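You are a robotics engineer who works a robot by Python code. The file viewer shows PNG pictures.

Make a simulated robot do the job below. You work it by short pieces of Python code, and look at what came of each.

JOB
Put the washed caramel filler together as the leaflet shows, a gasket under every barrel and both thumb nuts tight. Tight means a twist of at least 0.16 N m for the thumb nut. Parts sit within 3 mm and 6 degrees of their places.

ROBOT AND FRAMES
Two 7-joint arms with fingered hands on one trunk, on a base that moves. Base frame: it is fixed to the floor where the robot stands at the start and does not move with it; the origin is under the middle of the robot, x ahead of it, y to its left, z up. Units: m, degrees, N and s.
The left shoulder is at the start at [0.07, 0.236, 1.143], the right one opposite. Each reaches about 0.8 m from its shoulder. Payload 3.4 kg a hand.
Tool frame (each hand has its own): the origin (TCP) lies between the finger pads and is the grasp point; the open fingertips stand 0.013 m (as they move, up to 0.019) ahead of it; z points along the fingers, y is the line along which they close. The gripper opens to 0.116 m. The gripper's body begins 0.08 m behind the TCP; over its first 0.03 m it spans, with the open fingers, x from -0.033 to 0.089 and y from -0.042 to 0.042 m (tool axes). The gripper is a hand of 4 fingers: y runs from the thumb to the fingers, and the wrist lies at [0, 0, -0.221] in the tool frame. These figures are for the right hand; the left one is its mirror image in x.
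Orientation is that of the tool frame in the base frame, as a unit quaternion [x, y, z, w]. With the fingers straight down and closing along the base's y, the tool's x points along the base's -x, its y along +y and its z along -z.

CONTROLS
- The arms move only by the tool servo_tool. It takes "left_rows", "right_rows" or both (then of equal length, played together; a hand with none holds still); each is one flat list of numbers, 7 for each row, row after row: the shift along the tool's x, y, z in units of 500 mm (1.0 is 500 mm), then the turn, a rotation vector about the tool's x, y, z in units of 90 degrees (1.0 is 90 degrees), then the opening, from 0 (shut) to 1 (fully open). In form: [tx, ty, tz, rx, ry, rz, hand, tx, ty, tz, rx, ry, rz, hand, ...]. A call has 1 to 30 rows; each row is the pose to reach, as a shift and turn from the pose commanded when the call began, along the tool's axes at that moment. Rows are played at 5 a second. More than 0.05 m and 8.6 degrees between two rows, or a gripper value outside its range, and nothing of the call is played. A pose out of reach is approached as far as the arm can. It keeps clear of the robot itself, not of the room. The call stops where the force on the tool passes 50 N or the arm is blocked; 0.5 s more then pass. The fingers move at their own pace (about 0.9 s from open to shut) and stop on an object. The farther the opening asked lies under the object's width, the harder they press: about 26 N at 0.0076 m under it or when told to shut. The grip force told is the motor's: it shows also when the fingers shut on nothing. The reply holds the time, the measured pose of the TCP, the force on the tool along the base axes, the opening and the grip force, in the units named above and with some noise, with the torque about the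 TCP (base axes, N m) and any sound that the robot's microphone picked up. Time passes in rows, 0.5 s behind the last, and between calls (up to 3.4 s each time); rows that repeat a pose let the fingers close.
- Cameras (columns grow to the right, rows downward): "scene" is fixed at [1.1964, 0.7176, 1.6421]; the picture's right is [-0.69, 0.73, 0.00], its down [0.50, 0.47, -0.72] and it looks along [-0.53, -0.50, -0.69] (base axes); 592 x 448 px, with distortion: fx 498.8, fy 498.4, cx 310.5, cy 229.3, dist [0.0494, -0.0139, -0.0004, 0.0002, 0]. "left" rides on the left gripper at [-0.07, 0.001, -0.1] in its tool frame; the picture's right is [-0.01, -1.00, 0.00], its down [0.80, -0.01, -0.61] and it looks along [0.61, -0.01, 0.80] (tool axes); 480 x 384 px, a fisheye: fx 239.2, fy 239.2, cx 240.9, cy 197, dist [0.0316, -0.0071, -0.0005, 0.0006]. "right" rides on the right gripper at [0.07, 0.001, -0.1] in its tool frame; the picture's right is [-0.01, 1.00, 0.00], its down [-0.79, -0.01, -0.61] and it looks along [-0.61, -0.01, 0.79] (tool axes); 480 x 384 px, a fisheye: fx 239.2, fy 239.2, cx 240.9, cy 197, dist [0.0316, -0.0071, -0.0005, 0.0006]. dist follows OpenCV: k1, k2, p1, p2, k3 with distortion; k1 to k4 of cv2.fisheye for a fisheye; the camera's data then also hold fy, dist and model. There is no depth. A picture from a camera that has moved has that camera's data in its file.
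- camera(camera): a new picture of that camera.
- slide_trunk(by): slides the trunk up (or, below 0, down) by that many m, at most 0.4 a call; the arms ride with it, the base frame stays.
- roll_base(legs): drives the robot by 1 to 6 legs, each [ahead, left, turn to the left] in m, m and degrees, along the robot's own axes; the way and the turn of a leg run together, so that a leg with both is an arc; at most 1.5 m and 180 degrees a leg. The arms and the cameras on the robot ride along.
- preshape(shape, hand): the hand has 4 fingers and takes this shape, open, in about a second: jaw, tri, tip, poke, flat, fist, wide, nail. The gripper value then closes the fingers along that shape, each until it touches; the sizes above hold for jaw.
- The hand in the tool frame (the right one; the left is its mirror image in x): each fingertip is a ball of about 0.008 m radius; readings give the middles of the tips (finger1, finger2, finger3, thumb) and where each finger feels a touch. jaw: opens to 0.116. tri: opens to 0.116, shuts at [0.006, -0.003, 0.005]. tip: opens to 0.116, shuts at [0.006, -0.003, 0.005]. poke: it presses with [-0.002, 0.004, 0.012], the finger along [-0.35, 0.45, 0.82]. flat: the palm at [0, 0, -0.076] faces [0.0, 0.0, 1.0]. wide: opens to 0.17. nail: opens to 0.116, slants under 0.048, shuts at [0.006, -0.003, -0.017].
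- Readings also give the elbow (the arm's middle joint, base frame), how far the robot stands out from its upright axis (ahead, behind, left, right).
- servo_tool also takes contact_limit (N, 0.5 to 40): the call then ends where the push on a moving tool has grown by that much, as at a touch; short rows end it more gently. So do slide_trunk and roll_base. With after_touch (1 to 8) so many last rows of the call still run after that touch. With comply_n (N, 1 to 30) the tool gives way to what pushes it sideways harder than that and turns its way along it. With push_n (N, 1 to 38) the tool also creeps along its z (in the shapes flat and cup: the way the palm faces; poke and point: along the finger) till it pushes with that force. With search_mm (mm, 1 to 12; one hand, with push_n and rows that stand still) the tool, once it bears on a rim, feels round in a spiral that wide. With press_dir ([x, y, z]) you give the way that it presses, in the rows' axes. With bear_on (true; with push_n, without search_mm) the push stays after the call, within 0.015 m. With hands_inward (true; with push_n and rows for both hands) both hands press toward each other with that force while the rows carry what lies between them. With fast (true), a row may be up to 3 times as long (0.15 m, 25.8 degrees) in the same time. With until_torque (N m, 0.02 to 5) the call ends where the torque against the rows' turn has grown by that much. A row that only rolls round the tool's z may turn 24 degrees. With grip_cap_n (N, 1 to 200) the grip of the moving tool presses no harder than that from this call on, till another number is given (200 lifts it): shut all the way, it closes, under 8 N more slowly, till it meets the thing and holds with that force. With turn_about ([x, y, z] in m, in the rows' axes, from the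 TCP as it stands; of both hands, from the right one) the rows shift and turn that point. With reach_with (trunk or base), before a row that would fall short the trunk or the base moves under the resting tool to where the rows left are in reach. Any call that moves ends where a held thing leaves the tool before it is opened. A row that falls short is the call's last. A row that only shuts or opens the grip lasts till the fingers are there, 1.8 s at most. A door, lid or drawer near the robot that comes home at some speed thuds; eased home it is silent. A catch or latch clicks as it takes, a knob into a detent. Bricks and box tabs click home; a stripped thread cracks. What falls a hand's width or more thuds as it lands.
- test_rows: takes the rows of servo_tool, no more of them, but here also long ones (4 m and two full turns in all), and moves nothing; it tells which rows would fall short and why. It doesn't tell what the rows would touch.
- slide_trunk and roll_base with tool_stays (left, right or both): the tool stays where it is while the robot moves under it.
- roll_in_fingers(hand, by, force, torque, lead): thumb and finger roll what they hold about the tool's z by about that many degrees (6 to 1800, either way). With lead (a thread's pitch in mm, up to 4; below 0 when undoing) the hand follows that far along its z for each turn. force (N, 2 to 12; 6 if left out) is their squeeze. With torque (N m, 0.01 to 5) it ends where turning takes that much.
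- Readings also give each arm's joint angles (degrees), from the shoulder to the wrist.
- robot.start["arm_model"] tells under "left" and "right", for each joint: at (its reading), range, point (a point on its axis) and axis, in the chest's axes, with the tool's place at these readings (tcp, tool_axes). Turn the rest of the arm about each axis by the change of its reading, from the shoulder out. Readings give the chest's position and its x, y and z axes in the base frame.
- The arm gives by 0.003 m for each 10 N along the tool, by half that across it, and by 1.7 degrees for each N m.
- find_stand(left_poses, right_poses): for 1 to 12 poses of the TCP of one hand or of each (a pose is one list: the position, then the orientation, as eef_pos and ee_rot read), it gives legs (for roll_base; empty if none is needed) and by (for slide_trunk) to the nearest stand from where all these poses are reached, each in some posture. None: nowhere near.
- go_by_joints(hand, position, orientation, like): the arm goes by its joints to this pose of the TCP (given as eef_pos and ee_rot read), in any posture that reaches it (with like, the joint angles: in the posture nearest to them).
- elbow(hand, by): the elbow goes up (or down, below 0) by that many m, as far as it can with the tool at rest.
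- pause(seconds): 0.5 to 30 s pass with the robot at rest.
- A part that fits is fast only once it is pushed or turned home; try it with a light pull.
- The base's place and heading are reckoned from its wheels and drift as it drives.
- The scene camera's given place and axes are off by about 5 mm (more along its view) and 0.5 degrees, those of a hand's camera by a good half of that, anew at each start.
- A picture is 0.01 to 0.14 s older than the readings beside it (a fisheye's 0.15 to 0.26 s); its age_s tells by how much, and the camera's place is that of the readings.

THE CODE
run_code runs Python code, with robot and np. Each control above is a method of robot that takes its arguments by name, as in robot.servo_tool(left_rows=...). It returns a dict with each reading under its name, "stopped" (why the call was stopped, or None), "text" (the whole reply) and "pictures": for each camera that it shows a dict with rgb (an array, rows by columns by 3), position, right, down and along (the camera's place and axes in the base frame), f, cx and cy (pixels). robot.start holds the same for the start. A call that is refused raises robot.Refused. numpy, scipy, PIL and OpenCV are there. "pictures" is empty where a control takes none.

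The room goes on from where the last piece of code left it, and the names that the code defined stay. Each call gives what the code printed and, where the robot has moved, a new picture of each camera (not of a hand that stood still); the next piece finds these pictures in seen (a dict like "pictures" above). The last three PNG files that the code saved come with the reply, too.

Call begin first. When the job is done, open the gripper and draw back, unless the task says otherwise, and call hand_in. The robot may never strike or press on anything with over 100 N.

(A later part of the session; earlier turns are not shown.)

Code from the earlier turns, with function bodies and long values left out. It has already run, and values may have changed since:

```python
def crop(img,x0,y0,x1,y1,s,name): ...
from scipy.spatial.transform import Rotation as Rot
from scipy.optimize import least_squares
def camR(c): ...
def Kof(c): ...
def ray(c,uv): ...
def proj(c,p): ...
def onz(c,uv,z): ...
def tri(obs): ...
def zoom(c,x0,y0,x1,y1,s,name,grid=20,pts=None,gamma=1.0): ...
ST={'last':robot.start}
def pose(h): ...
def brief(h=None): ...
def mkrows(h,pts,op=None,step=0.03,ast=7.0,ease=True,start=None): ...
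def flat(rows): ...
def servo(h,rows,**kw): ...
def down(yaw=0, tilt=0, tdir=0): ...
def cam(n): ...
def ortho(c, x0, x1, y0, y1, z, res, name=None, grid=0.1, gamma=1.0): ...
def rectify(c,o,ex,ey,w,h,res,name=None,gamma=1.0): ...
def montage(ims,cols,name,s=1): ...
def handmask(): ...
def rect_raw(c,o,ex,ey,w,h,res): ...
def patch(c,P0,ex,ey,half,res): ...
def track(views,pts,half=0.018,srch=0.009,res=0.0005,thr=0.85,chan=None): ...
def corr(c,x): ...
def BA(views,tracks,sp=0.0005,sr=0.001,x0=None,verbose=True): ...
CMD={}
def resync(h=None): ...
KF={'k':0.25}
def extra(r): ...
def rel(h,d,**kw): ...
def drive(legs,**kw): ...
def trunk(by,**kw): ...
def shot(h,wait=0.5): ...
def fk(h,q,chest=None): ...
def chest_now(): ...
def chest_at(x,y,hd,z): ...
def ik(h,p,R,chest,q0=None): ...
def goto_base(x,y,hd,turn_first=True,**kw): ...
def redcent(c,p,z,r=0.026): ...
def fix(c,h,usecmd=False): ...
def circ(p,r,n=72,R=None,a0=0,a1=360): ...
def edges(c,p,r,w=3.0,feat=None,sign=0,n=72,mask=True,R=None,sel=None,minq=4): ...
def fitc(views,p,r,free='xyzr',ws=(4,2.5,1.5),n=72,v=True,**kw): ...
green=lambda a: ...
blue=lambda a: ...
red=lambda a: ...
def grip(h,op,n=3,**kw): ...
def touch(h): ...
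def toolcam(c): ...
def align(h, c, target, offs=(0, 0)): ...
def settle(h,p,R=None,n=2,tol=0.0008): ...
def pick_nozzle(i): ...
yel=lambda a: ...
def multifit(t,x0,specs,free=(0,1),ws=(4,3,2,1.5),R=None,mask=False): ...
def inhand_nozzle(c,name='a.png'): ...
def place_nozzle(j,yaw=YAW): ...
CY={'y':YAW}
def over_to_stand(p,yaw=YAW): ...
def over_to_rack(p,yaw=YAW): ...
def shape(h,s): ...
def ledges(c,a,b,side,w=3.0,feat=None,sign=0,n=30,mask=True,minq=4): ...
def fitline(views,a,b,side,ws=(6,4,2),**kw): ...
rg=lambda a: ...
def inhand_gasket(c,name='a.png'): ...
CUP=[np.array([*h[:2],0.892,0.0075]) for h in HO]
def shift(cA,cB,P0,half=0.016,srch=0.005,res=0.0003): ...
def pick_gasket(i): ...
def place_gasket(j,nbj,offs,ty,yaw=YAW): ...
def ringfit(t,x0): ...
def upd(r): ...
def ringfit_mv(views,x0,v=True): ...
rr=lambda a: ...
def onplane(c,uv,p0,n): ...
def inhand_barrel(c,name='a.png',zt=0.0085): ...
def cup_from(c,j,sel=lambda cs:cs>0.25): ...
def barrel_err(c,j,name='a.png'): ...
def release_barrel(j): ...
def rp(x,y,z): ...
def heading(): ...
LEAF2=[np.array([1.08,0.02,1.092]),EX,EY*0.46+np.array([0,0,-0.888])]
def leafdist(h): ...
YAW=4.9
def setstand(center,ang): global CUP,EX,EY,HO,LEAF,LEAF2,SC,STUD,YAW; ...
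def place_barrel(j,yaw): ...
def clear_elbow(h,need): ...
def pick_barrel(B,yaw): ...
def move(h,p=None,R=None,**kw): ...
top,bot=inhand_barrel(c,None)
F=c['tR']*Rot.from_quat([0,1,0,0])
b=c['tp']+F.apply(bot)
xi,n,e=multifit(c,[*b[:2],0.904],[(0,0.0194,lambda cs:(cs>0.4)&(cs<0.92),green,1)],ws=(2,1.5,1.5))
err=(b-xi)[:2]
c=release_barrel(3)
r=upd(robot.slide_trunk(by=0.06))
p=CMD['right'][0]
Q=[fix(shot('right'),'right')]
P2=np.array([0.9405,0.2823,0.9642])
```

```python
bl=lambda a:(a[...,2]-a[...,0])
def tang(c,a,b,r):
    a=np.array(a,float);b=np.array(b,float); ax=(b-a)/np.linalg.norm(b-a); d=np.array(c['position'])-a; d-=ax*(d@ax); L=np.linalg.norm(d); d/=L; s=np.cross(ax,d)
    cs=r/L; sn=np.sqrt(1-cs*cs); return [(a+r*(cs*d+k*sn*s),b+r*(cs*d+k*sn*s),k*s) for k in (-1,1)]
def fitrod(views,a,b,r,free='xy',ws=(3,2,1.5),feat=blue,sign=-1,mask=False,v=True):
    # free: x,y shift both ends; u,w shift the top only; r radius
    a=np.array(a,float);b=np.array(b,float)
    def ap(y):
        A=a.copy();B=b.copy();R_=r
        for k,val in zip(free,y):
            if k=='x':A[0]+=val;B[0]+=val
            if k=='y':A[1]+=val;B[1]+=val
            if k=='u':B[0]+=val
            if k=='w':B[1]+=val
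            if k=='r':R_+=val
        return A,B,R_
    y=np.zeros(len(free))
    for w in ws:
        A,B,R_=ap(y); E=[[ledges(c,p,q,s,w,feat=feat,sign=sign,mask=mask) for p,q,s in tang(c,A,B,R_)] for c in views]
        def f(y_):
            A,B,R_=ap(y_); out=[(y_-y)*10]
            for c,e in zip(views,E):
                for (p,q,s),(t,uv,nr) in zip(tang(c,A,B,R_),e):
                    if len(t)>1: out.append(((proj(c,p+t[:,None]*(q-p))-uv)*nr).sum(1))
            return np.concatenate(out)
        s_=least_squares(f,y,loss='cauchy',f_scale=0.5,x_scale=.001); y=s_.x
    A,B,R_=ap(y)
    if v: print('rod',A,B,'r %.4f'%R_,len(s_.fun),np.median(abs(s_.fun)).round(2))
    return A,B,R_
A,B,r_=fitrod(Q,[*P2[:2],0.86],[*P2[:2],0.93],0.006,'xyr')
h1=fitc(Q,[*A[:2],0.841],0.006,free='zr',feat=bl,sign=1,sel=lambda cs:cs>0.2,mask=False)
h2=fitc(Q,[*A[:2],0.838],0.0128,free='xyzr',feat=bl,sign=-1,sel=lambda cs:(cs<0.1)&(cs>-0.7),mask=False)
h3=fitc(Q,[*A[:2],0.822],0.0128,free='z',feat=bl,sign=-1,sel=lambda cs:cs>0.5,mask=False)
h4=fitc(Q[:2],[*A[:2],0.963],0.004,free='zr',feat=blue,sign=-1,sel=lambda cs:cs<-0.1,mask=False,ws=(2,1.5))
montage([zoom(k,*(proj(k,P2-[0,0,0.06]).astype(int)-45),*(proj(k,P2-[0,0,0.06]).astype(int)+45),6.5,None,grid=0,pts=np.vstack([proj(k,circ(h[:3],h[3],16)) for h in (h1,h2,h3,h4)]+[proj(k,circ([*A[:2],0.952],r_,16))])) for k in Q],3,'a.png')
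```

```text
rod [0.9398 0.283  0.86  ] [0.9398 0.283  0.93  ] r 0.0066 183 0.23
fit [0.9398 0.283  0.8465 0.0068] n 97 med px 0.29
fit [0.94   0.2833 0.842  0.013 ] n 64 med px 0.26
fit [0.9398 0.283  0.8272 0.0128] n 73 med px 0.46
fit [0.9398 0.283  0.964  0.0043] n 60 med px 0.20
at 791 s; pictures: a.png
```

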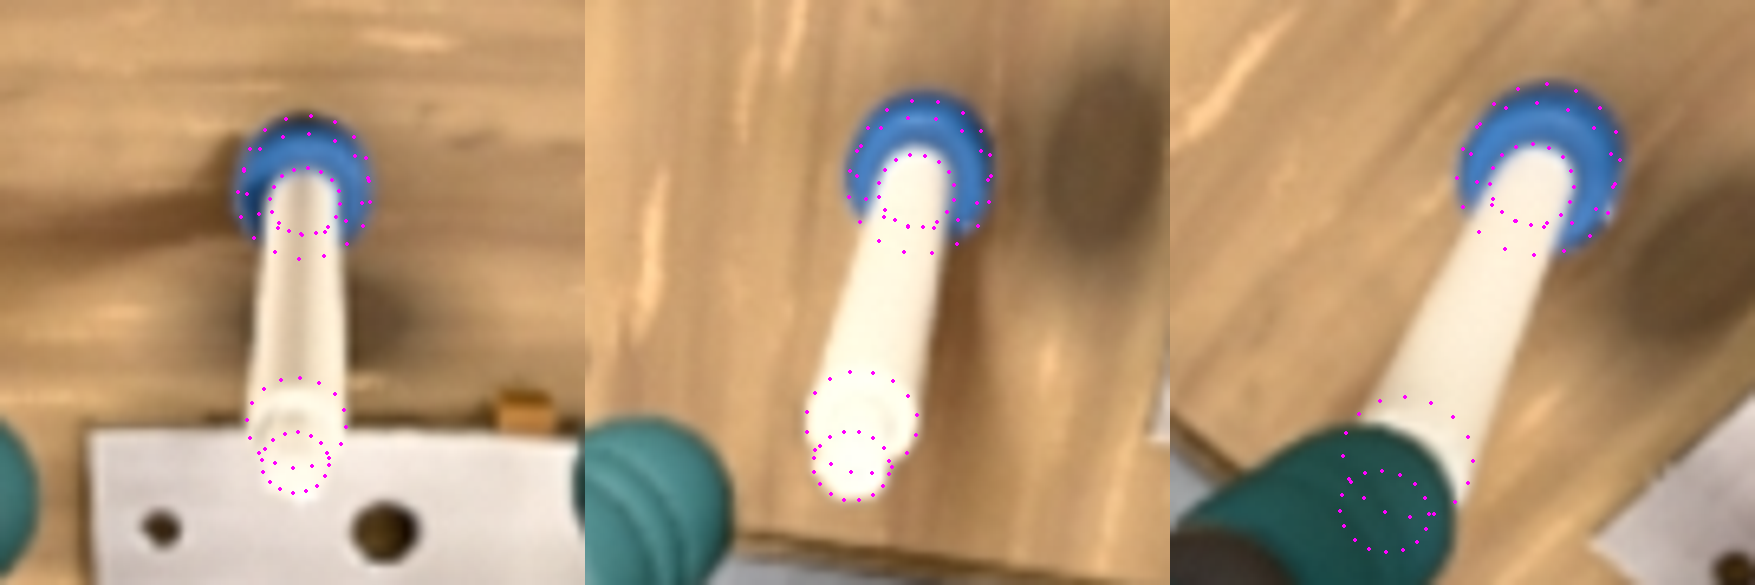

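```python
def piston_xy(c,p0,z0=0.82,v=True):
    # axis from the blue head's outline and the rod's foot, foot of the head at height z0 (in the picture's frame)
    specs=[(0.022,0.013,lambda cs:(cs<0.1)&(cs>-0.55),bl,-1),(0.0072,0.0128,lambda cs:cs>0.4,bl,-1),(0.0265,0.0068,lambda cs:cs>0.2,bl,1)]
    x,n,e=multifit(c,[p0[0],p0[1],z0],specs,ws=(4,3,2,1.5))
    if v: print('piston',x,n,e)
    return x
def fx(yaw,d): return d*np.array([np.cos(np.radians(yaw)),np.sin(np.radians(yaw)),0])
def pre_piston(Pp,yaw):
    t=np.array([Pp[0],Pp[1],0])+fx(yaw,0.0187)
    move('right',[t[0],t[1],1.0],down(yaw),op=0.3,step=0.02,hold=1,v=False); CY['y']=yaw
    c=fix(shot('right'),'right'); x=piston_xy(c,Pp); assert np.linalg.norm(x[:2]-np.array(Pp[:2]))<0.004
    t=align('right',c,x,(-0.0187,0.0003)); KF['k']=0
    r=move('right',[t[0],t[1],0.942],step=0.01,contact_limit=2.5,hold=1); assert not r['stopped']; print(leafdist('right'))
    for it in range(3):
        c=fix(shot('right'),'right'); tc=toolcam(c); x=piston_xy(tc,[-0.0187,0],0.82-c['tp'][2]); e=x[:2]-[-0.0187,0.0003]
        if np.linalg.norm(e)<0.0008: break
        assert np.linalg.norm(e)<0.004
        rel('right',down(yaw).apply([-e[0],e[1],0])*[1,1,0],hold=1,v=False)
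    KF['k']=0.3
    zoom(tc,180,60,300,220,5,'a.png',pts=np.vstack([proj(tc,circ(x+[0,0,dz],r_,16)) for dz,r_ in [(0.022,0.013),(0.0265,0.0066),(0.132,0.0064),(0.144,0.004)]]))
    return c
move('right',[0.945,0.30,1.01],v=False)
c=pre_piston([0.9398,0.283],20)
```

```text
piston [0.9391 0.283  0.82  ] [16, 26, 32] 0.08
  move err 0.0007 0.2 right p [0.9569 0.2897 0.9416] z [-0.001  0.004 -1.   ] y [-0.344  0.939  0.004] F [0.2, -0.4, -0.7] M [0.04, 0.06, 0.02] w 0.0334 ff 0.1 q [75.9, 57.5, -119.2, 69.6, 97.9, -48.7, 16.1] stop None
[0.289 0.206 0.138]
piston [-0.0189  0.0002 -0.1218] [16, 26, 32] 0.09
at 798 s; pictures: scene, right, a.png
```

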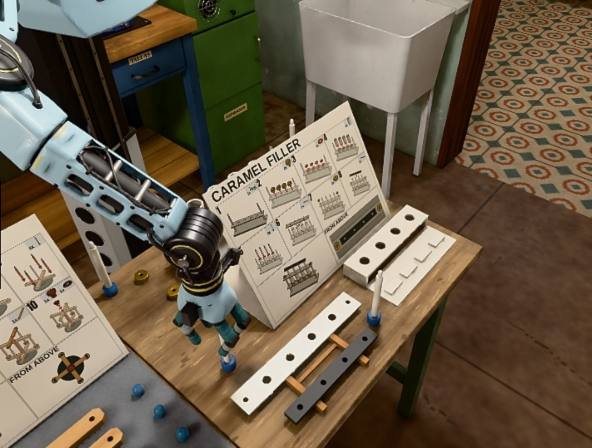

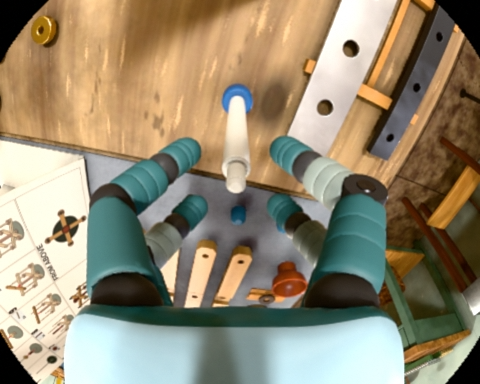

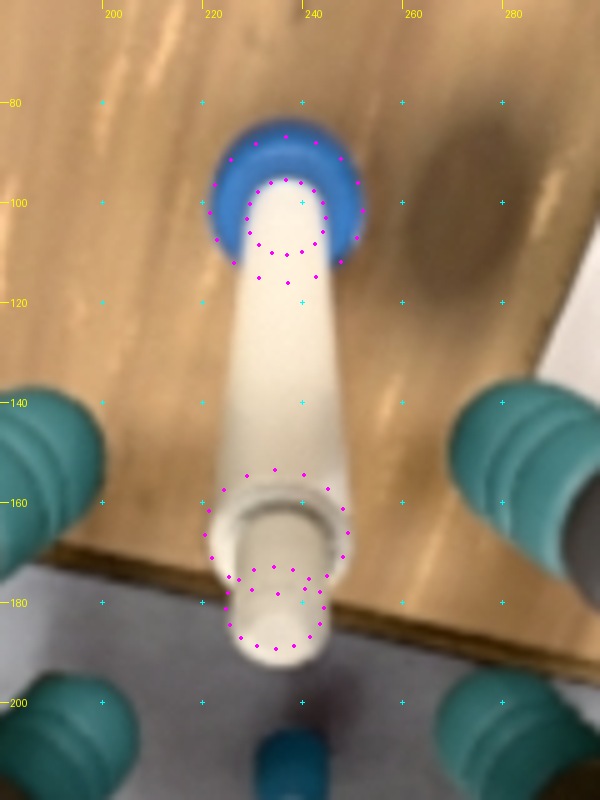

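```python
def inhand_piston(c,z0,name=None):
    tc=toolcam(c); T=[k for k in ST['last'].get('right_touch',[]) if k]
    x=piston_xy(tc,IH['p'],z0,v=False); IH['p']=x[:2]
    print('head in hand',x,'touch',T,'w',ST['last']['right_grip_width'],'ff',ST['last']['right_finger_force'])
    if name: zoom(tc,180,60,300,220,5,name,pts=np.vstack([proj(tc,circ(x+[0,0,dz],r_,16)) for dz,r_ in [(0.022,0.013),(0.0265,0.0066)]]))
    return x
IH={'p':[-0.0187,0.0003]}
def close_piston(c):
    IH['p']=[-0.0187,0.0003]; IH['z0']=0.82-c['tp'][2]
    r=servo('right',[[0,0,0,0,0,0,o_] for o_ in (0.22,0.16,0.0,0.0,0.0,0.0)],grip_cap_n=8); brief('right'); extra(r)
    inhand_piston(fix(shot('right'),'right'),IH['z0'])
    rel('right',[0,0,0.02],step=0.005,v=False)
    inhand_piston(fix(shot('right'),'right'),IH['z0'])
    return inhand_piston(fix(shot('right',1.5),'right'),IH['z0'],'a.png')
close_piston(c)
```

```text
right p [0.9556 0.2891 0.9417] z [ 0.001  0.004 -1.   ] y [-0.344  0.939  0.004] F [-0.1, -0.2, -0.6] M [0.0, 0.0, 0.0] w 0.0043 ff 8.1 q [75.8, 57.4, -119.2, 69.6, 97.8, -48.6, 16.2] stop None
head in hand [-0.0181 -0.0005 -0.1218] touch [[0.0182, 0.0068, 0.0048], [0.0187, -0.005, 0.0043]] w 0.0043 ff 8.3
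head in hand [-0.0182 -0.0005 -0.1218] touch [[0.0186, 0.0081, 0.0053], [0.0177, -0.0046, 0.0049]] w 0.0043 ff 8.1
head in hand [-0.0181 -0.0005 -0.1218] touch [[0.0176, 0.009, 0.0047], [0.0186, -0.0054, 0.005]] w 0.0043 ff 8.0
at 805 s; pictures: scene, right, a.png
```

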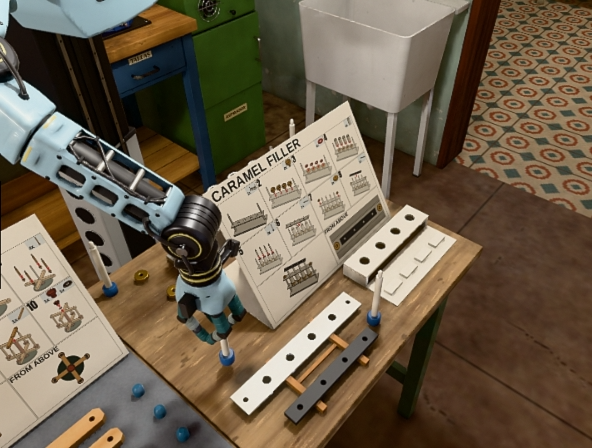

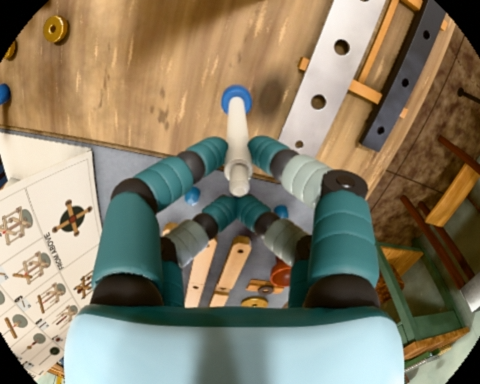

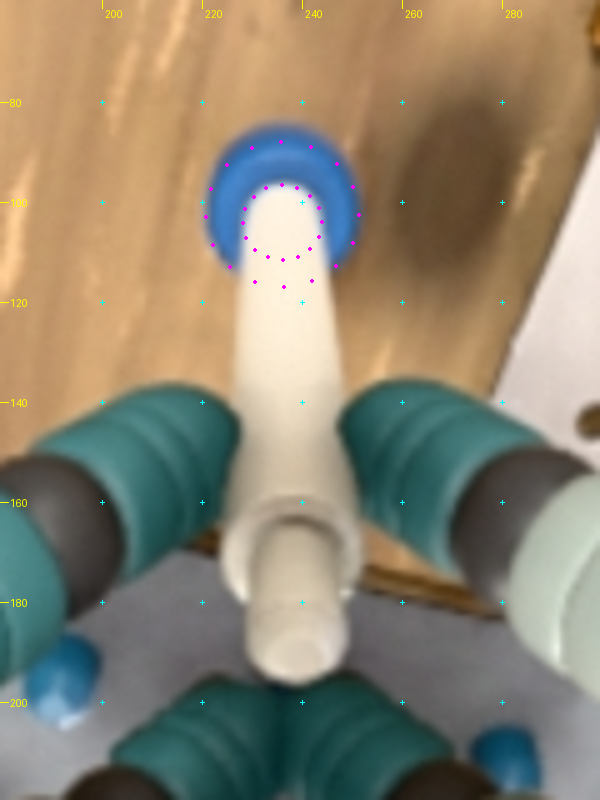

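```python
p=CMD['right'][0]
def mouth(c,p0,sel=None,v=True):
    x,n,e=multifit(c,[p0[0],p0[1],ZM],[(0,0.0141,sel,blue,1)],ws=(4,3,2,1.5))
    if v: print('mouth',x,n,e)
    return x
ZM=0.964
tgt=CUP[0][:3]+fx(YAW,0.0187+0.035)
move('right',[tgt[0],tgt[1],1.125],down(YAW),via=[([p[0],p[1],1.10],None),([0.93,0.27,1.235],None),([0.78,0.12,1.24],down(YAW)),([tgt[0]+0.02,tgt[1],1.235],None)],step=0.025); CY['y']=YAW
c=fix(shot('right'),'right'); hp=inhand_piston(c,IH['z0']); m=mouth(c,CUP[0]); print(CUP[0],leafdist('right'))
zoom(c,180,30,300,200,5,'a.png',pts=proj(c,circ(m,0.0141,24)))
```

```text
move err 0.0016 0.3 right p [0.6718 0.0082 1.1259] z [-0.004  0.002 -1.   ] y [-0.088  0.996  0.002] F [0.2, -0.1, 0.0] M [0.01, 0.01, -0.02] w 0.0028 ff 3.5 q [100.2, 29.6, -113.0, 124.9, 86.8, -70.0, 114.1] stop None
head in hand [-0.0175  0.0027 -0.1218] touch [[0.0177, 0.0075, 0.0053], [0.0166, -0.0046, 0.0046]] w 0.0026 ff 3.4
mouth [0.6206 0.0075 0.964 ] [72] 0.26
[0.6188 0.0048 0.892  0.0075] [0.363 0.284 0.118]
at 816 s; pictures: scene, right, a.png
```

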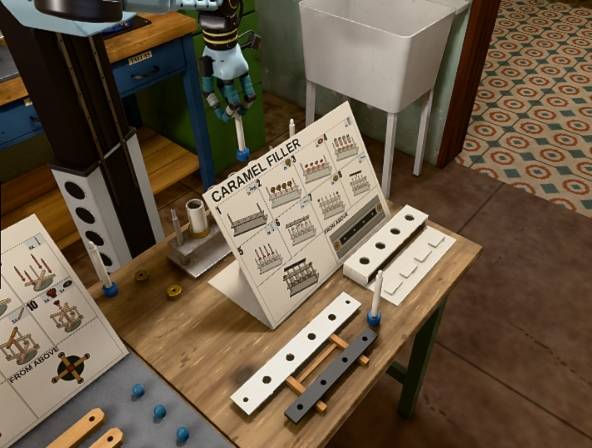

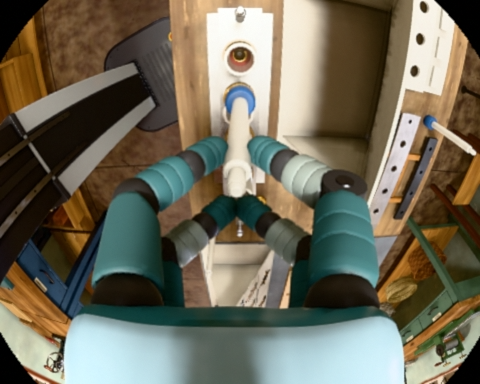

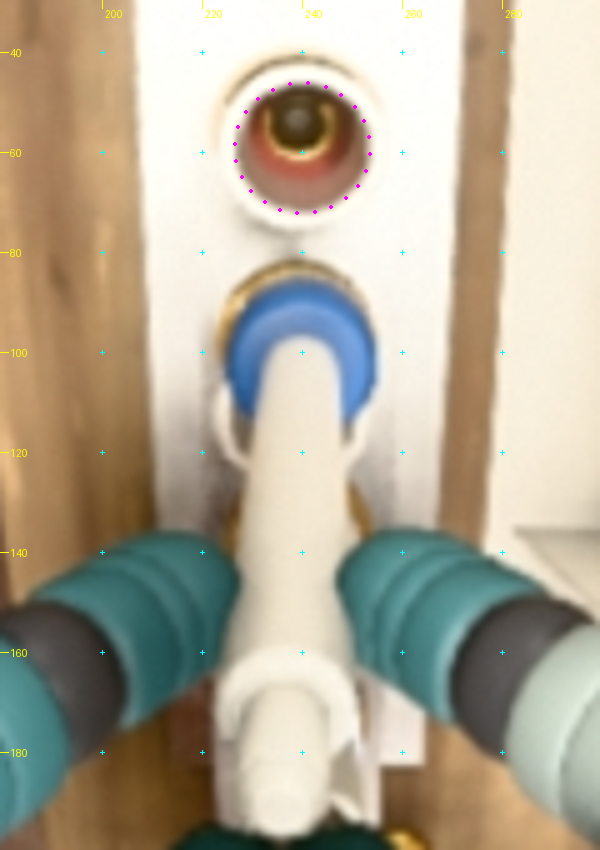

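```python
t=align('right',c,m,hp[:2]); KF['k']=0.1
move('right',[t[0],t[1],1.095],via=[([t[0],t[1],1.125],None)],step=0.012,hold=1,v=False)
def pist_err(c,m,name='a.png'):
    hp=inhand_piston(c,IH['z0']); F=c['tR']*Rot.from_quat([0,1,0,0]); b=c['tp']+F.apply(hp)
    xo,n,e=multifit(c,[m[0],m[1],ZM],[(0,0.0141,lambda cs:cs>0.3,blue,1)],ws=(2,1.5,1.5)); print('head',b,'mouth arc',xo,n,e,'err',(b-xo)[:2]*1e3,'vs earlier',(b-m)[:2]*1e3)
    zoom(c,205,60,270,125,12,name,grid=10,pts=np.vstack([proj(c,circ(xo,0.0141,24)),proj(c,circ(xo,0.018,24))]),gamma=1.3)
    return (b-xo)[:2],(b-m)[:2]
c=fix(shot('right'),'right'); e1,e2=pist_err(c,m)
```

```text
head in hand [-0.0173  0.0026 -0.1218] touch [[0.0176, 0.0075, 0.0052], [0.0168, -0.0055, 0.0055]] w 0.0026 ff 3.9
head [0.6198 0.008  0.9744] mouth arc [0.6202 0.008  0.964 ] [29] 0.1 err [-0.3514 -0.0016] vs earlier [-0.7792  0.4589]
at 819 s; pictures: scene, right, a.png
```

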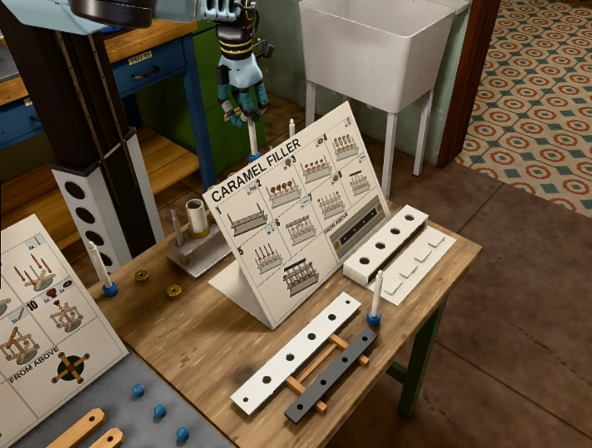

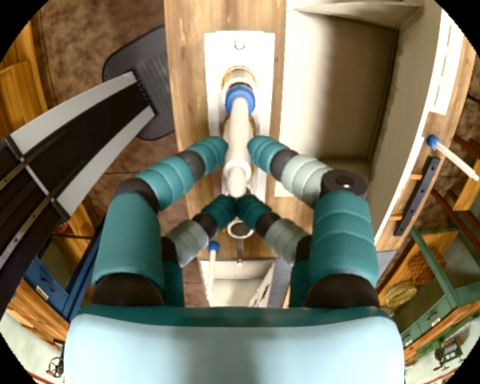

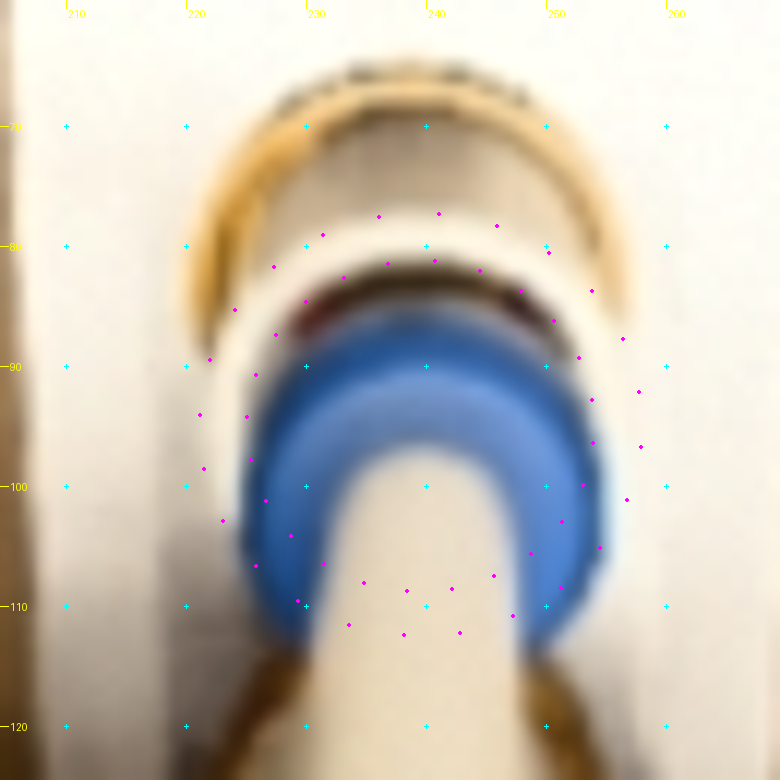

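```python
def insert_piston(err):
    KF['k']=0; p=CMD['right'][0].copy(); p[:2]-=0.7*err
    r=move('right',[p[0],p[1],1.06],step=0.004,contact_limit=2.5,v=False)
    if r['stopped']: KF['k']=0.3; raise RuntimeError('stopped at the mouth')
    T=np.array([k for k in (ST['last']['right_touch'][0],ST['last']['right_touch'][3]) if k]); g=np.array([-T[:,0].mean(),T[:,1].mean()])
    d=(np.array(IH['p'])-g)*0.7; d=(CMD['right'][1]*Rot.from_quat([0,1,0,0])).apply([d[0],d[1],0]); print('shift',d)
    r=move('right',[p[0]+d[0],p[1]+d[1],1.011],step=0.004,contact_limit=2.5,hold=1); KF['k']=0.3
    return r
r=insert_piston(0.7*e1+0.3*e2)
c=fix(shot('right'),'right'); print(touch('right'),ST['last']['right_mean force'])
```

```text
shift [0.     0.0012 0.    ]
  !! stopped in row 14 (right hand): the force on the tool changed by as much as was asked; the commanded pose now lies on the row's line, as far along as the tool got []
  move err 0.0081 0.1 right p [0.6382 0.008  1.0191] z [-0.002 -0.    -1.   ] y [-0.088  0.996  0.   ] F [-0.4, -0.1, 0.1] M [0.02, 0.02, 0.02] w 0.0035 ff 4.4 q [86.6, 18.1, -120.2, 108.6, 75.3, -61.5, 115.1] stop stopped in row 14 (right hand): the force on the tool changed by as much as was asked; the commanded pose now lies on the row's line, as far along as the tool got
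{'right_touch': [[0.0181, 0.007, 0.0051], None, None, [0.0171, -0.0045, 0.0041]]} [-0.13, 0.23, 0.86]
at 825 s; pictures: scene, right
```

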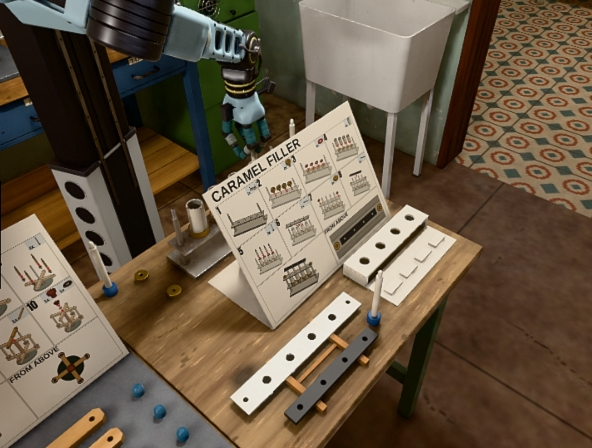

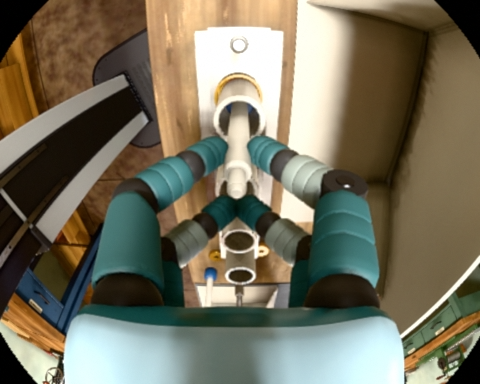

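```python
def release_piston():
    r=servo('right',[[0,0,0,0,0,0,o_] for o_ in (0.1,0.14,0.2,0.28,0.28)]); extra(r); print('touch after opening',touch('right'))
    c1=fix(shot('right'),'right')
    rel('right',[0,0,0.06],step=0.015,v=False)
    c=fix(shot('right'),'right')
    montage([zoom(k,180,50,300,210,5,None,grid=0,gamma=1.3) for k in (c1,c)],2,'a.png'); return c
c=release_piston()
```

```text
touch after opening {}
at 830 s; pictures: scene, right, a.png
```

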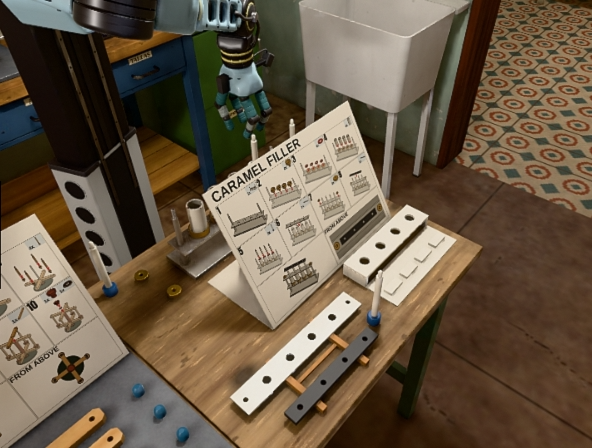

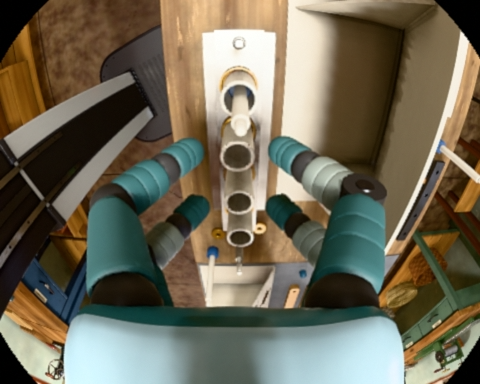

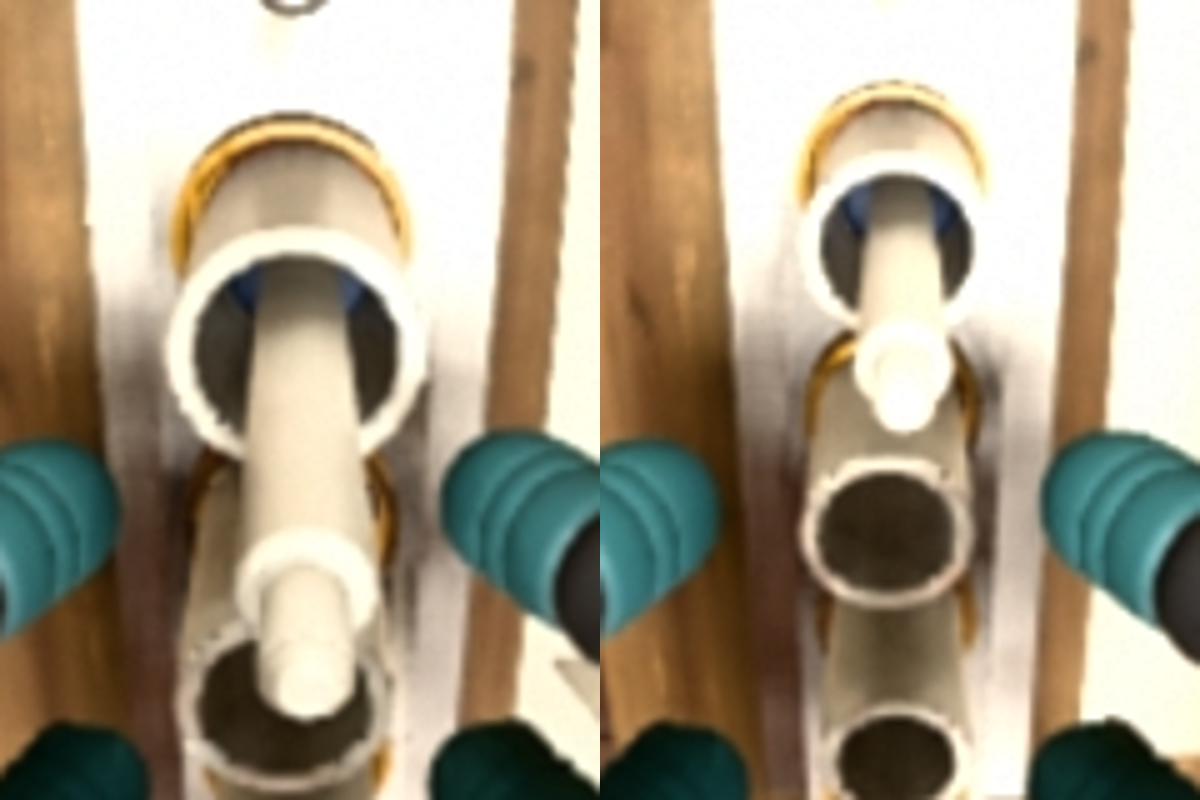

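```python
p=CMD['right'][0]
move('right',[0.76,0.1,1.22],down(30),via=[([p[0],p[1],1.2],None)]); CY['y']=30
r=goto_base(0.72,-0.43,95,turn_first=False); trunk(-0.06); upd(robot.pause(seconds=1.0)); resync(); brief('right')
move('right',[0.95,-0.04,1.16],down(YAW,12,YAW)); CY['y']=YAW; print(leafdist('right'))
Q=[fix(shot('right'),'right')]
move('right',[0.94,-0.07,1.10],down(50)); Q.append(fix(shot('right'),'right')); print(leafdist('right'))
P1=piston_xy(Q[0],[1.0,-0.0265]); piston_xy(Q[1],P1)
def lp(k,L): return proj(k,np.array([L[0]+b*L[2] for b in np.linspace(0,0.31,12)]))
montage([zoom(k,100,0,400,320,3,None,pts=np.vstack([lp(k,LEAF2),proj(k,circ(P1+[0,0,0.022],0.013,12))])) for k in Q],2,'a.png')
```

```text
move err 0.0009 0.2 right p [0.7605 0.0993 1.2198] z [-0.004 -0.001 -1.   ] y [-0.5    0.866  0.001] F [-0.1, -0.6, -0.4] M [0.0, 0.0, 0.0] w 0.0324 ff 0.0 q [106.9, 57.1, -104.8, 127.1, 97.0, -84.1, 63.3] stop None
base [0.7175, -0.4321, 94.7] None [0.439, 0.263, 0.576, 0.516]
chest [0.7164, -0.4291, 1.3653] None
right p [ 0.8647 -0.0422  1.1584] z [-0.002 -0.002 -1.   ] y [-0.169  0.986 -0.002] F [-0.2, 0.9, 0.0] M [-0.02, -0.01, 0.01] w 0.0324 ff 0.0 q [106.7, 57.2, -104.6, 127.0, 96.9, -84.1, 63.3] stop None
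  move err 0.0008 0.2 right p [ 0.9503 -0.0393  1.1599] z [ 0.204  0.017 -0.979] y [-0.086  0.996 -0.001] F [-0.8, 0.3, -0.1] M [0.02, -0.02, -0.01] w 0.0324 ff 0.1 q [108.5, 65.7, -107.4, 129.3, 90.0, -95.3, 62.0] stop None
[0.36  0.313 0.134]
  move err 0.0019 0.3 right p [ 0.9404 -0.0704  1.0982] z [ 0.003  0.003 -1.   ] y [-0.764  0.645  0.   ] F [0.4, 0.5, 0.0] M [0.01, 0.02, -0.02] w 0.0324 ff 0.0 q [105.8, 75.5, -116.2, 135.5, 84.6, -79.6, 14.4] stop None
[0.363 0.265 0.133]
piston [ 1.0016 -0.0279  0.82  ] [16, 26, 32] 0.1
piston [ 1.0004 -0.028   0.82  ] [16, 26, 32] 0.12
at 844 s; pictures: scene, right, left, a.png
```

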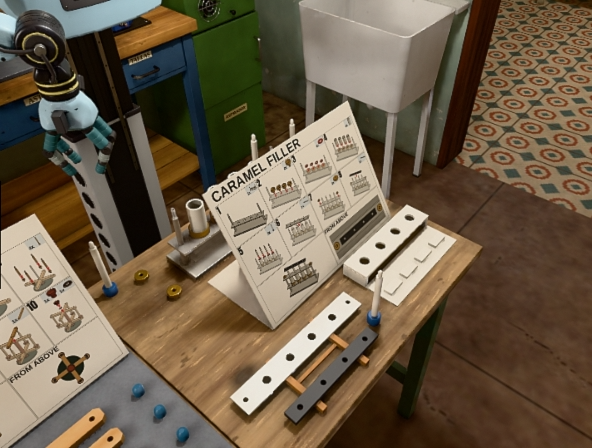

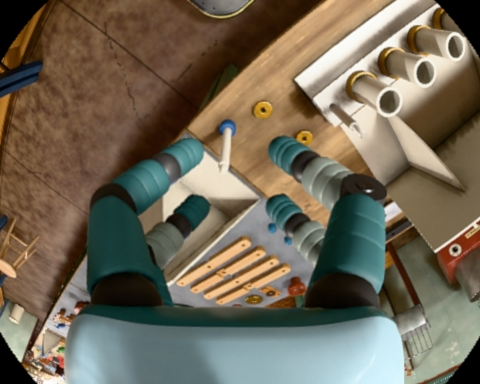

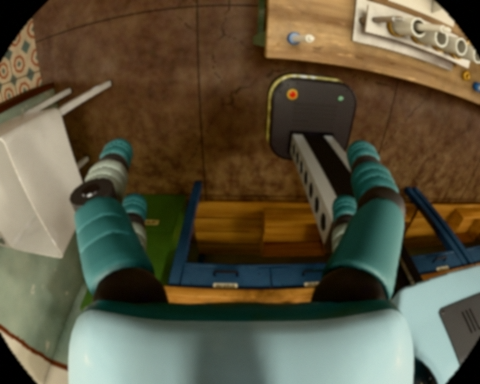

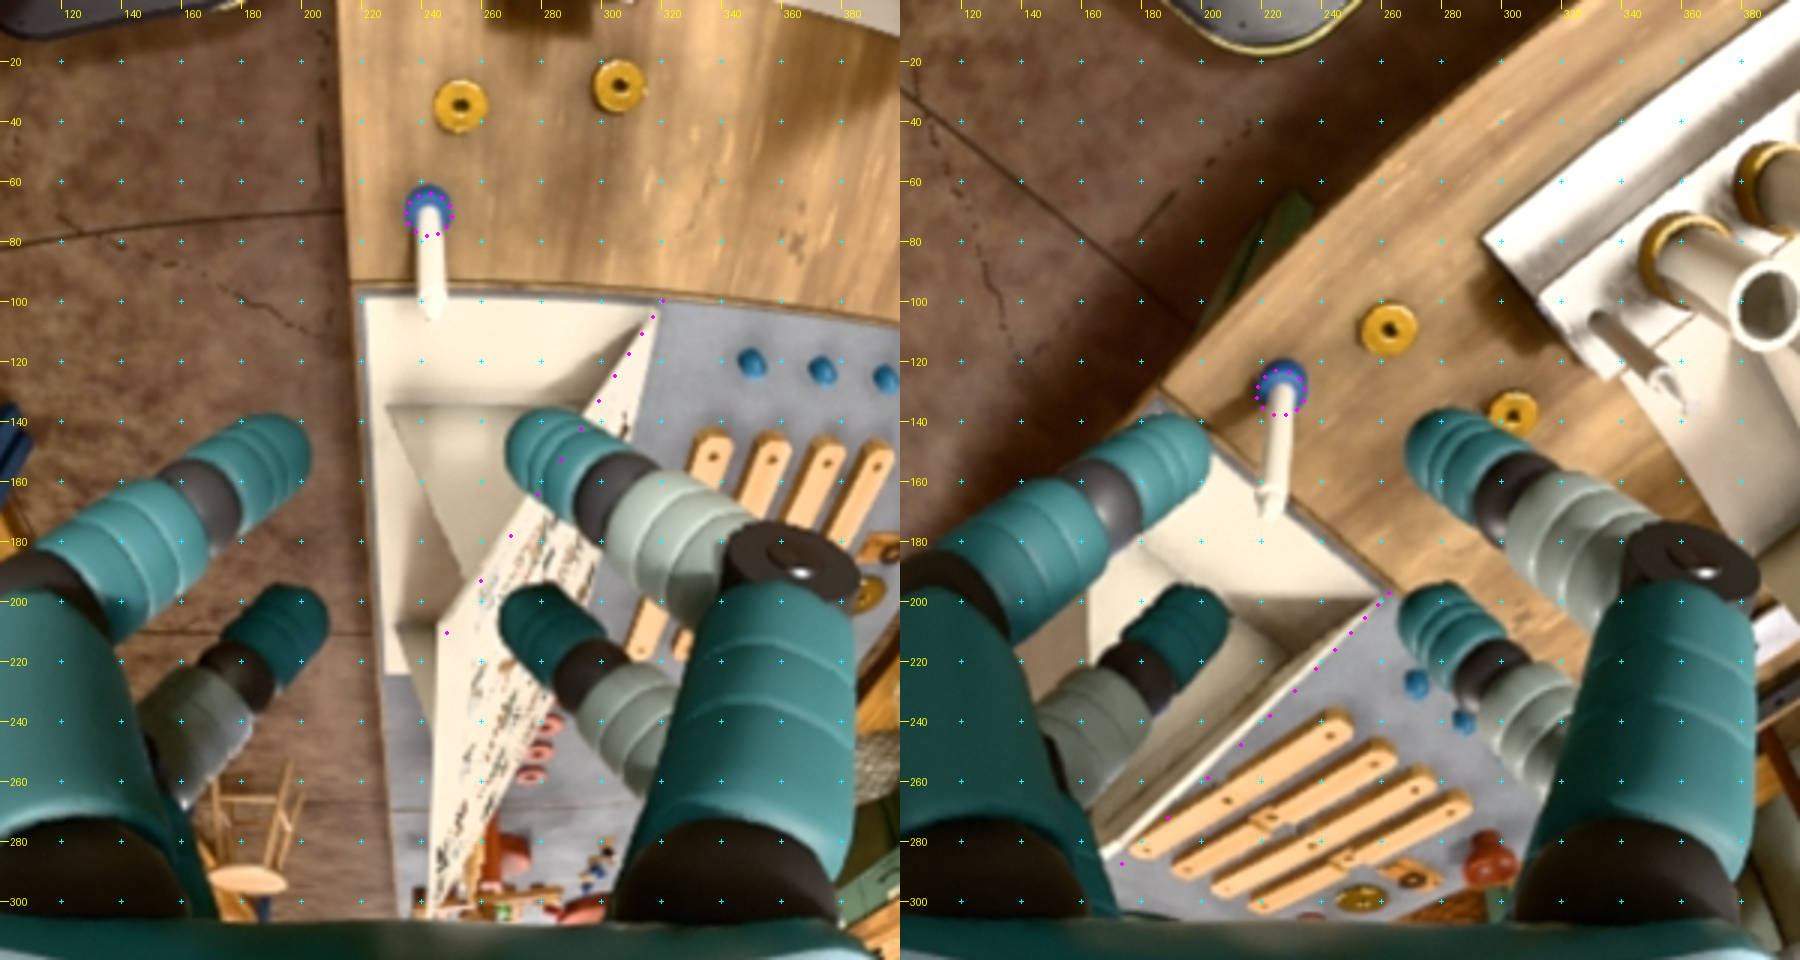

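```python
def Fof(c):
    y=c['tR'].as_matrix()[:,1]; return Rot.from_euler('z',np.arctan2(-y[0],y[1]))
def toolcam(c):
    F=Fof(c); d=dict(c); d['position']=F.inv().apply(np.array(c['position'])-c['tp'])
    d['right'],d['down'],d['along']=(F.inv().as_matrix()@camR(c)).T; return d
def align(h,c,target,offs=(0,0)):
    d=np.array([target[0],target[1],0])-Fof(c).apply([offs[0],offs[1],0])-c['tp']; d[2]=0
    CMD[h]=(CMD[h][0]+0.6*(c['tp']-CMD[h][0]),CMD[h][1]); return c['tp']+d
def pinch(tilt):
    t=np.radians(tilt); return np.array([-0.0187*np.cos(t)+0.0048*np.sin(t),0.0003,-0.0048*np.cos(t)-0.0187*np.sin(t)])
def pre_piston(Pp,yaw,tilt=0):
    g=pinch(tilt); IH['g']=g; t=np.array([Pp[0],Pp[1],0])-fx(yaw,g[0])
    r=move('right',[t[0],t[1],1.0],down(yaw,tilt,yaw),op=0.3,step=0.02,hold=1,v=False,contact_limit=4); CY['y']=yaw; assert not r['stopped']
    c=fix(shot('right'),'right'); x=piston_xy(c,Pp); assert np.linalg.norm(x[:2]-np.array(Pp[:2]))<0.004
    t=align('right',c,x,g); KF['k']=0
    r=move('right',[t[0],t[1],0.937-g[2]],step=0.01,contact_limit=2.5,hold=1); assert not r['stopped']; print(leafdist('right'))
    for it in range(3):
        c=fix(shot('right'),'right'); tc=toolcam(c); x=piston_xy(tc,g,0.82-c['tp'][2]); e=x[:2]-g[:2]
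        if np.linalg.norm(e)<0.0008: break
        assert np.linalg.norm(e)<0.004
        rel('right',Fof(c).apply([e[0],e[1],0]),hold=1,v=False)
    KF['k']=0.3
    return c
def close_piston(c):
    IH['p']=IH['g'][:2]; IH['z0']=0.82-c['tp'][2]
    r=servo('right',[[0,0,0,0,0,0,o_] for o_ in (0.22,0.16,0.0,0.0,0.0,0.0)],grip_cap_n=8); brief('right'); extra(r)
    inhand_piston(fix(shot('right'),'right'),IH['z0'])
    rel('right',[0,0,0.02],step=0.005,v=False)
    return inhand_piston(fix(shot('right'),'right'),IH['z0'],'a.png')
def inhand_piston(c,z0,name=None):
    tc=toolcam(c); T=[k for k in ST['last'].get('right_touch',[]) if k]
    x=piston_xy(tc,IH['p'],z0,v=False); IH['p']=x[:2]
    print('head in hand',x,'touch',T,'w',ST['last']['right_grip_width'],'ff',ST['last']['right_finger_force'])
    if name: zoom(tc,180,20,300,220,4,name,pts=np.vstack([proj(tc,circ(x+[0,0,dz],r_,16)) for dz,r_ in [(0.022,0.013),(0.0265,0.0066)]]))
    return x
move('right',[0.975,-0.03,1.02],down(YAW,12,YAW),via=[([0.95,-0.04,1.06],down(YAW,12,YAW))]); 
c=pre_piston([1.001,-0.028],YAW,12); close_piston(c)
```

```text
move err 0.0016 0.3 right p [ 0.9753 -0.0305  1.0215] z [ 0.204  0.017 -0.979] y [-0.09   0.996 -0.001] F [-0.3, -0.4, -0.2] M [0.03, 0.01, 0.01] w 0.0324 ff 0.1 q [93.3, 64.2, -118.5, 121.9, 71.1, -78.1, 61.3] stop None
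piston [ 1.0007 -0.0272  0.82  ] [16, 26, 32] 0.08
  move err 0.0010 0.3 right p [ 1.0172 -0.0261  0.9449] z [ 0.204  0.017 -0.979] y [-0.09   0.996 -0.001] F [0.0, 0.2, -0.3] M [0.02, 0.01, 0.0] w 0.0346 ff 0.1 q [83.6, 63.7, -122.1, 111.0, 63.7, -66.2, 57.2] stop None
[0.303 0.116 0.071]
piston [-0.0164 -0.0003 -0.1254] [16, 26, 32] 0.15
piston [-0.0178  0.0003 -0.1247] [16, 26, 32] 0.2
right p [ 1.0184 -0.0259  0.9445] z [ 0.204  0.017 -0.979] y [-0.09   0.996 -0.001] F [-0.1, 0.4, -0.4] M [0.04, -0.02, -0.03] w 0.0052 ff 7.6 q [83.6, 63.9, -122.1, 111.1, 63.6, -66.1, 57.1] stop None
head in hand [-0.0172 -0.0013 -0.1247] touch [[0.0181, 0.0081, 0.0044], [0.0186, -0.0047, 0.0038]] w 0.0065 ff 8.4
head in hand [-0.0172 -0.0014 -0.1247] touch [[0.0175, 0.0081, 0.0036], [0.0184, -0.0048, 0.0041]] w 0.0065 ff 7.7
at 860 s; pictures: scene, right, a.png
```

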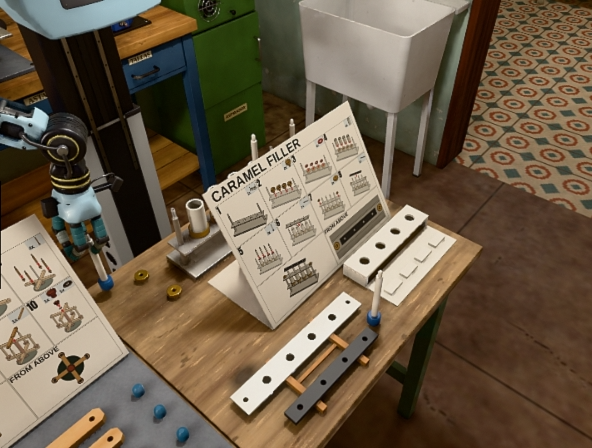

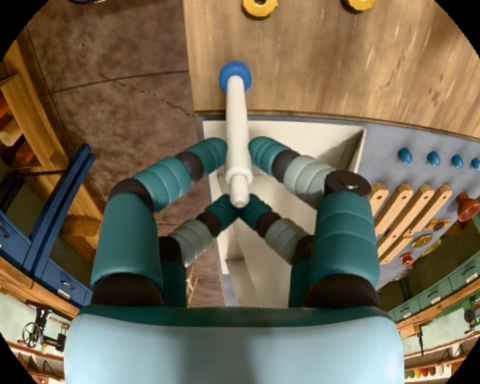

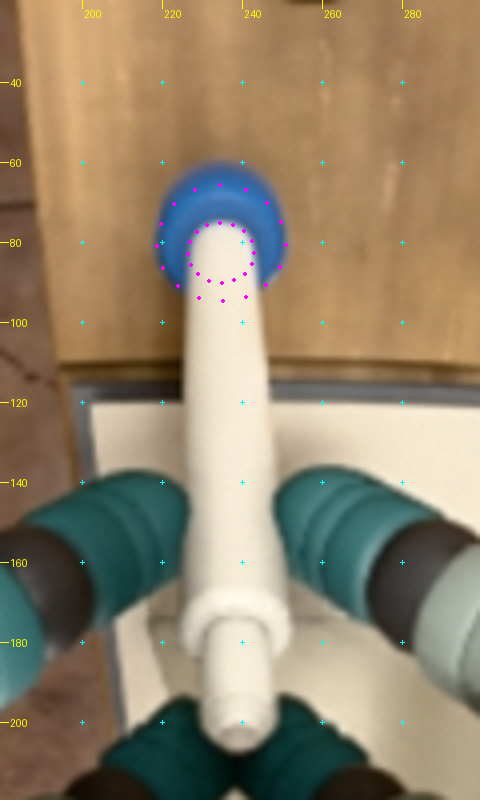

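```python
def pist_err(c,m,name='b.png'):
    hp=inhand_piston(c,IH['z0']); b=c['tp']+Fof(c).apply(hp)
    xo,n,e=multifit(c,[m[0],m[1],ZM],[(0,0.0141,lambda cs:cs>0.3,blue,1)],ws=(2,1.5,1.5)); print('head',b,'mouth arc',xo,n,e,'err',(b-xo)[:2]*1e3,'vs earlier',(b-m)[:2]*1e3)
    u=proj(c,xo).astype(int); zoom(c,*(u-32),*(u+32),10,name,grid=10,pts=np.vstack([proj(c,circ(xo,0.0141,24)),proj(c,circ(xo,0.018,24))]),gamma=1.3)
    return (b-xo)[:2],(b-m)[:2]
def approach_barrel(j,via):
    tgt=CUP[j][:3]+fx(YAW,0.0187+0.03)
    move('right',[tgt[0],tgt[1],1.008-IH['z0']],via=via,step=0.025)
    c=fix(shot('right'),'right'); hp=inhand_piston(c,IH['z0']); m=mouth(c,CUP[j]); print(CUP[j],leafdist('right'))
    u=proj(c,m).astype(int); zoom(c,u[0]-50,u[1]-40,u[0]+50,u[1]+80,5,'a.png',pts=proj(c,circ(m,0.0141,24)))
    assert np.linalg.norm(m[:2]-CUP[j][:2])<0.007
    t=align('right',c,m,hp[:2]); KF['k']=0.1
    move('right',[t[0],t[1],0.973-IH['z0']],via=[([t[0],t[1],1.0-IH['z0']],None)],step=0.012,hold=1,v=False)
    c=fix(shot('right'),'right'); return (m,)+pist_err(c,m)
p=CMD['right'][0]
m,e1,e2=approach_barrel(1,[([p[0]-0.04,p[1],p[2]+0.03],None),([p[0]-0.07,p[1],1.15],None),([0.85,0.0,1.15],None)])
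```

```text
move err 0.0007 0.2 right p [0.7272 0.0135 1.1331] z [ 0.208  0.017 -0.978] y [-0.086  0.996 -0.001] F [-0.2, 0.7, 0.1] M [0.01, 0.04, 0.03] w 0.0056 ff 8.0 q [97.6, 16.0, -101.9, 93.2, 93.8, -91.5, 75.8] stop None
head in hand [-0.0163  0.0017 -0.1247] touch [[0.0169, 0.0069, 0.0048], [0.0166, -0.006, 0.0038]] w 0.0056 ff 8.0
mouth [0.6818 0.0097 0.964 ] [72] 0.23
[0.6786 0.0099 0.892  0.0075] [0.326 0.286 0.12 ]
head in hand [-0.0164  0.0017 -0.1247] touch [[0.0173, 0.0069, 0.0038], [0.0161, -0.0054, 0.0032]] w 0.0056 ff 7.9
head [0.6806 0.0108 0.9726] mouth arc [0.6821 0.0104 0.964 ] [29] 0.07 err [-1.5023  0.4094] vs earlier [-1.264   1.1143]
at 870 s; pictures: scene, right, a.png, b.png
```

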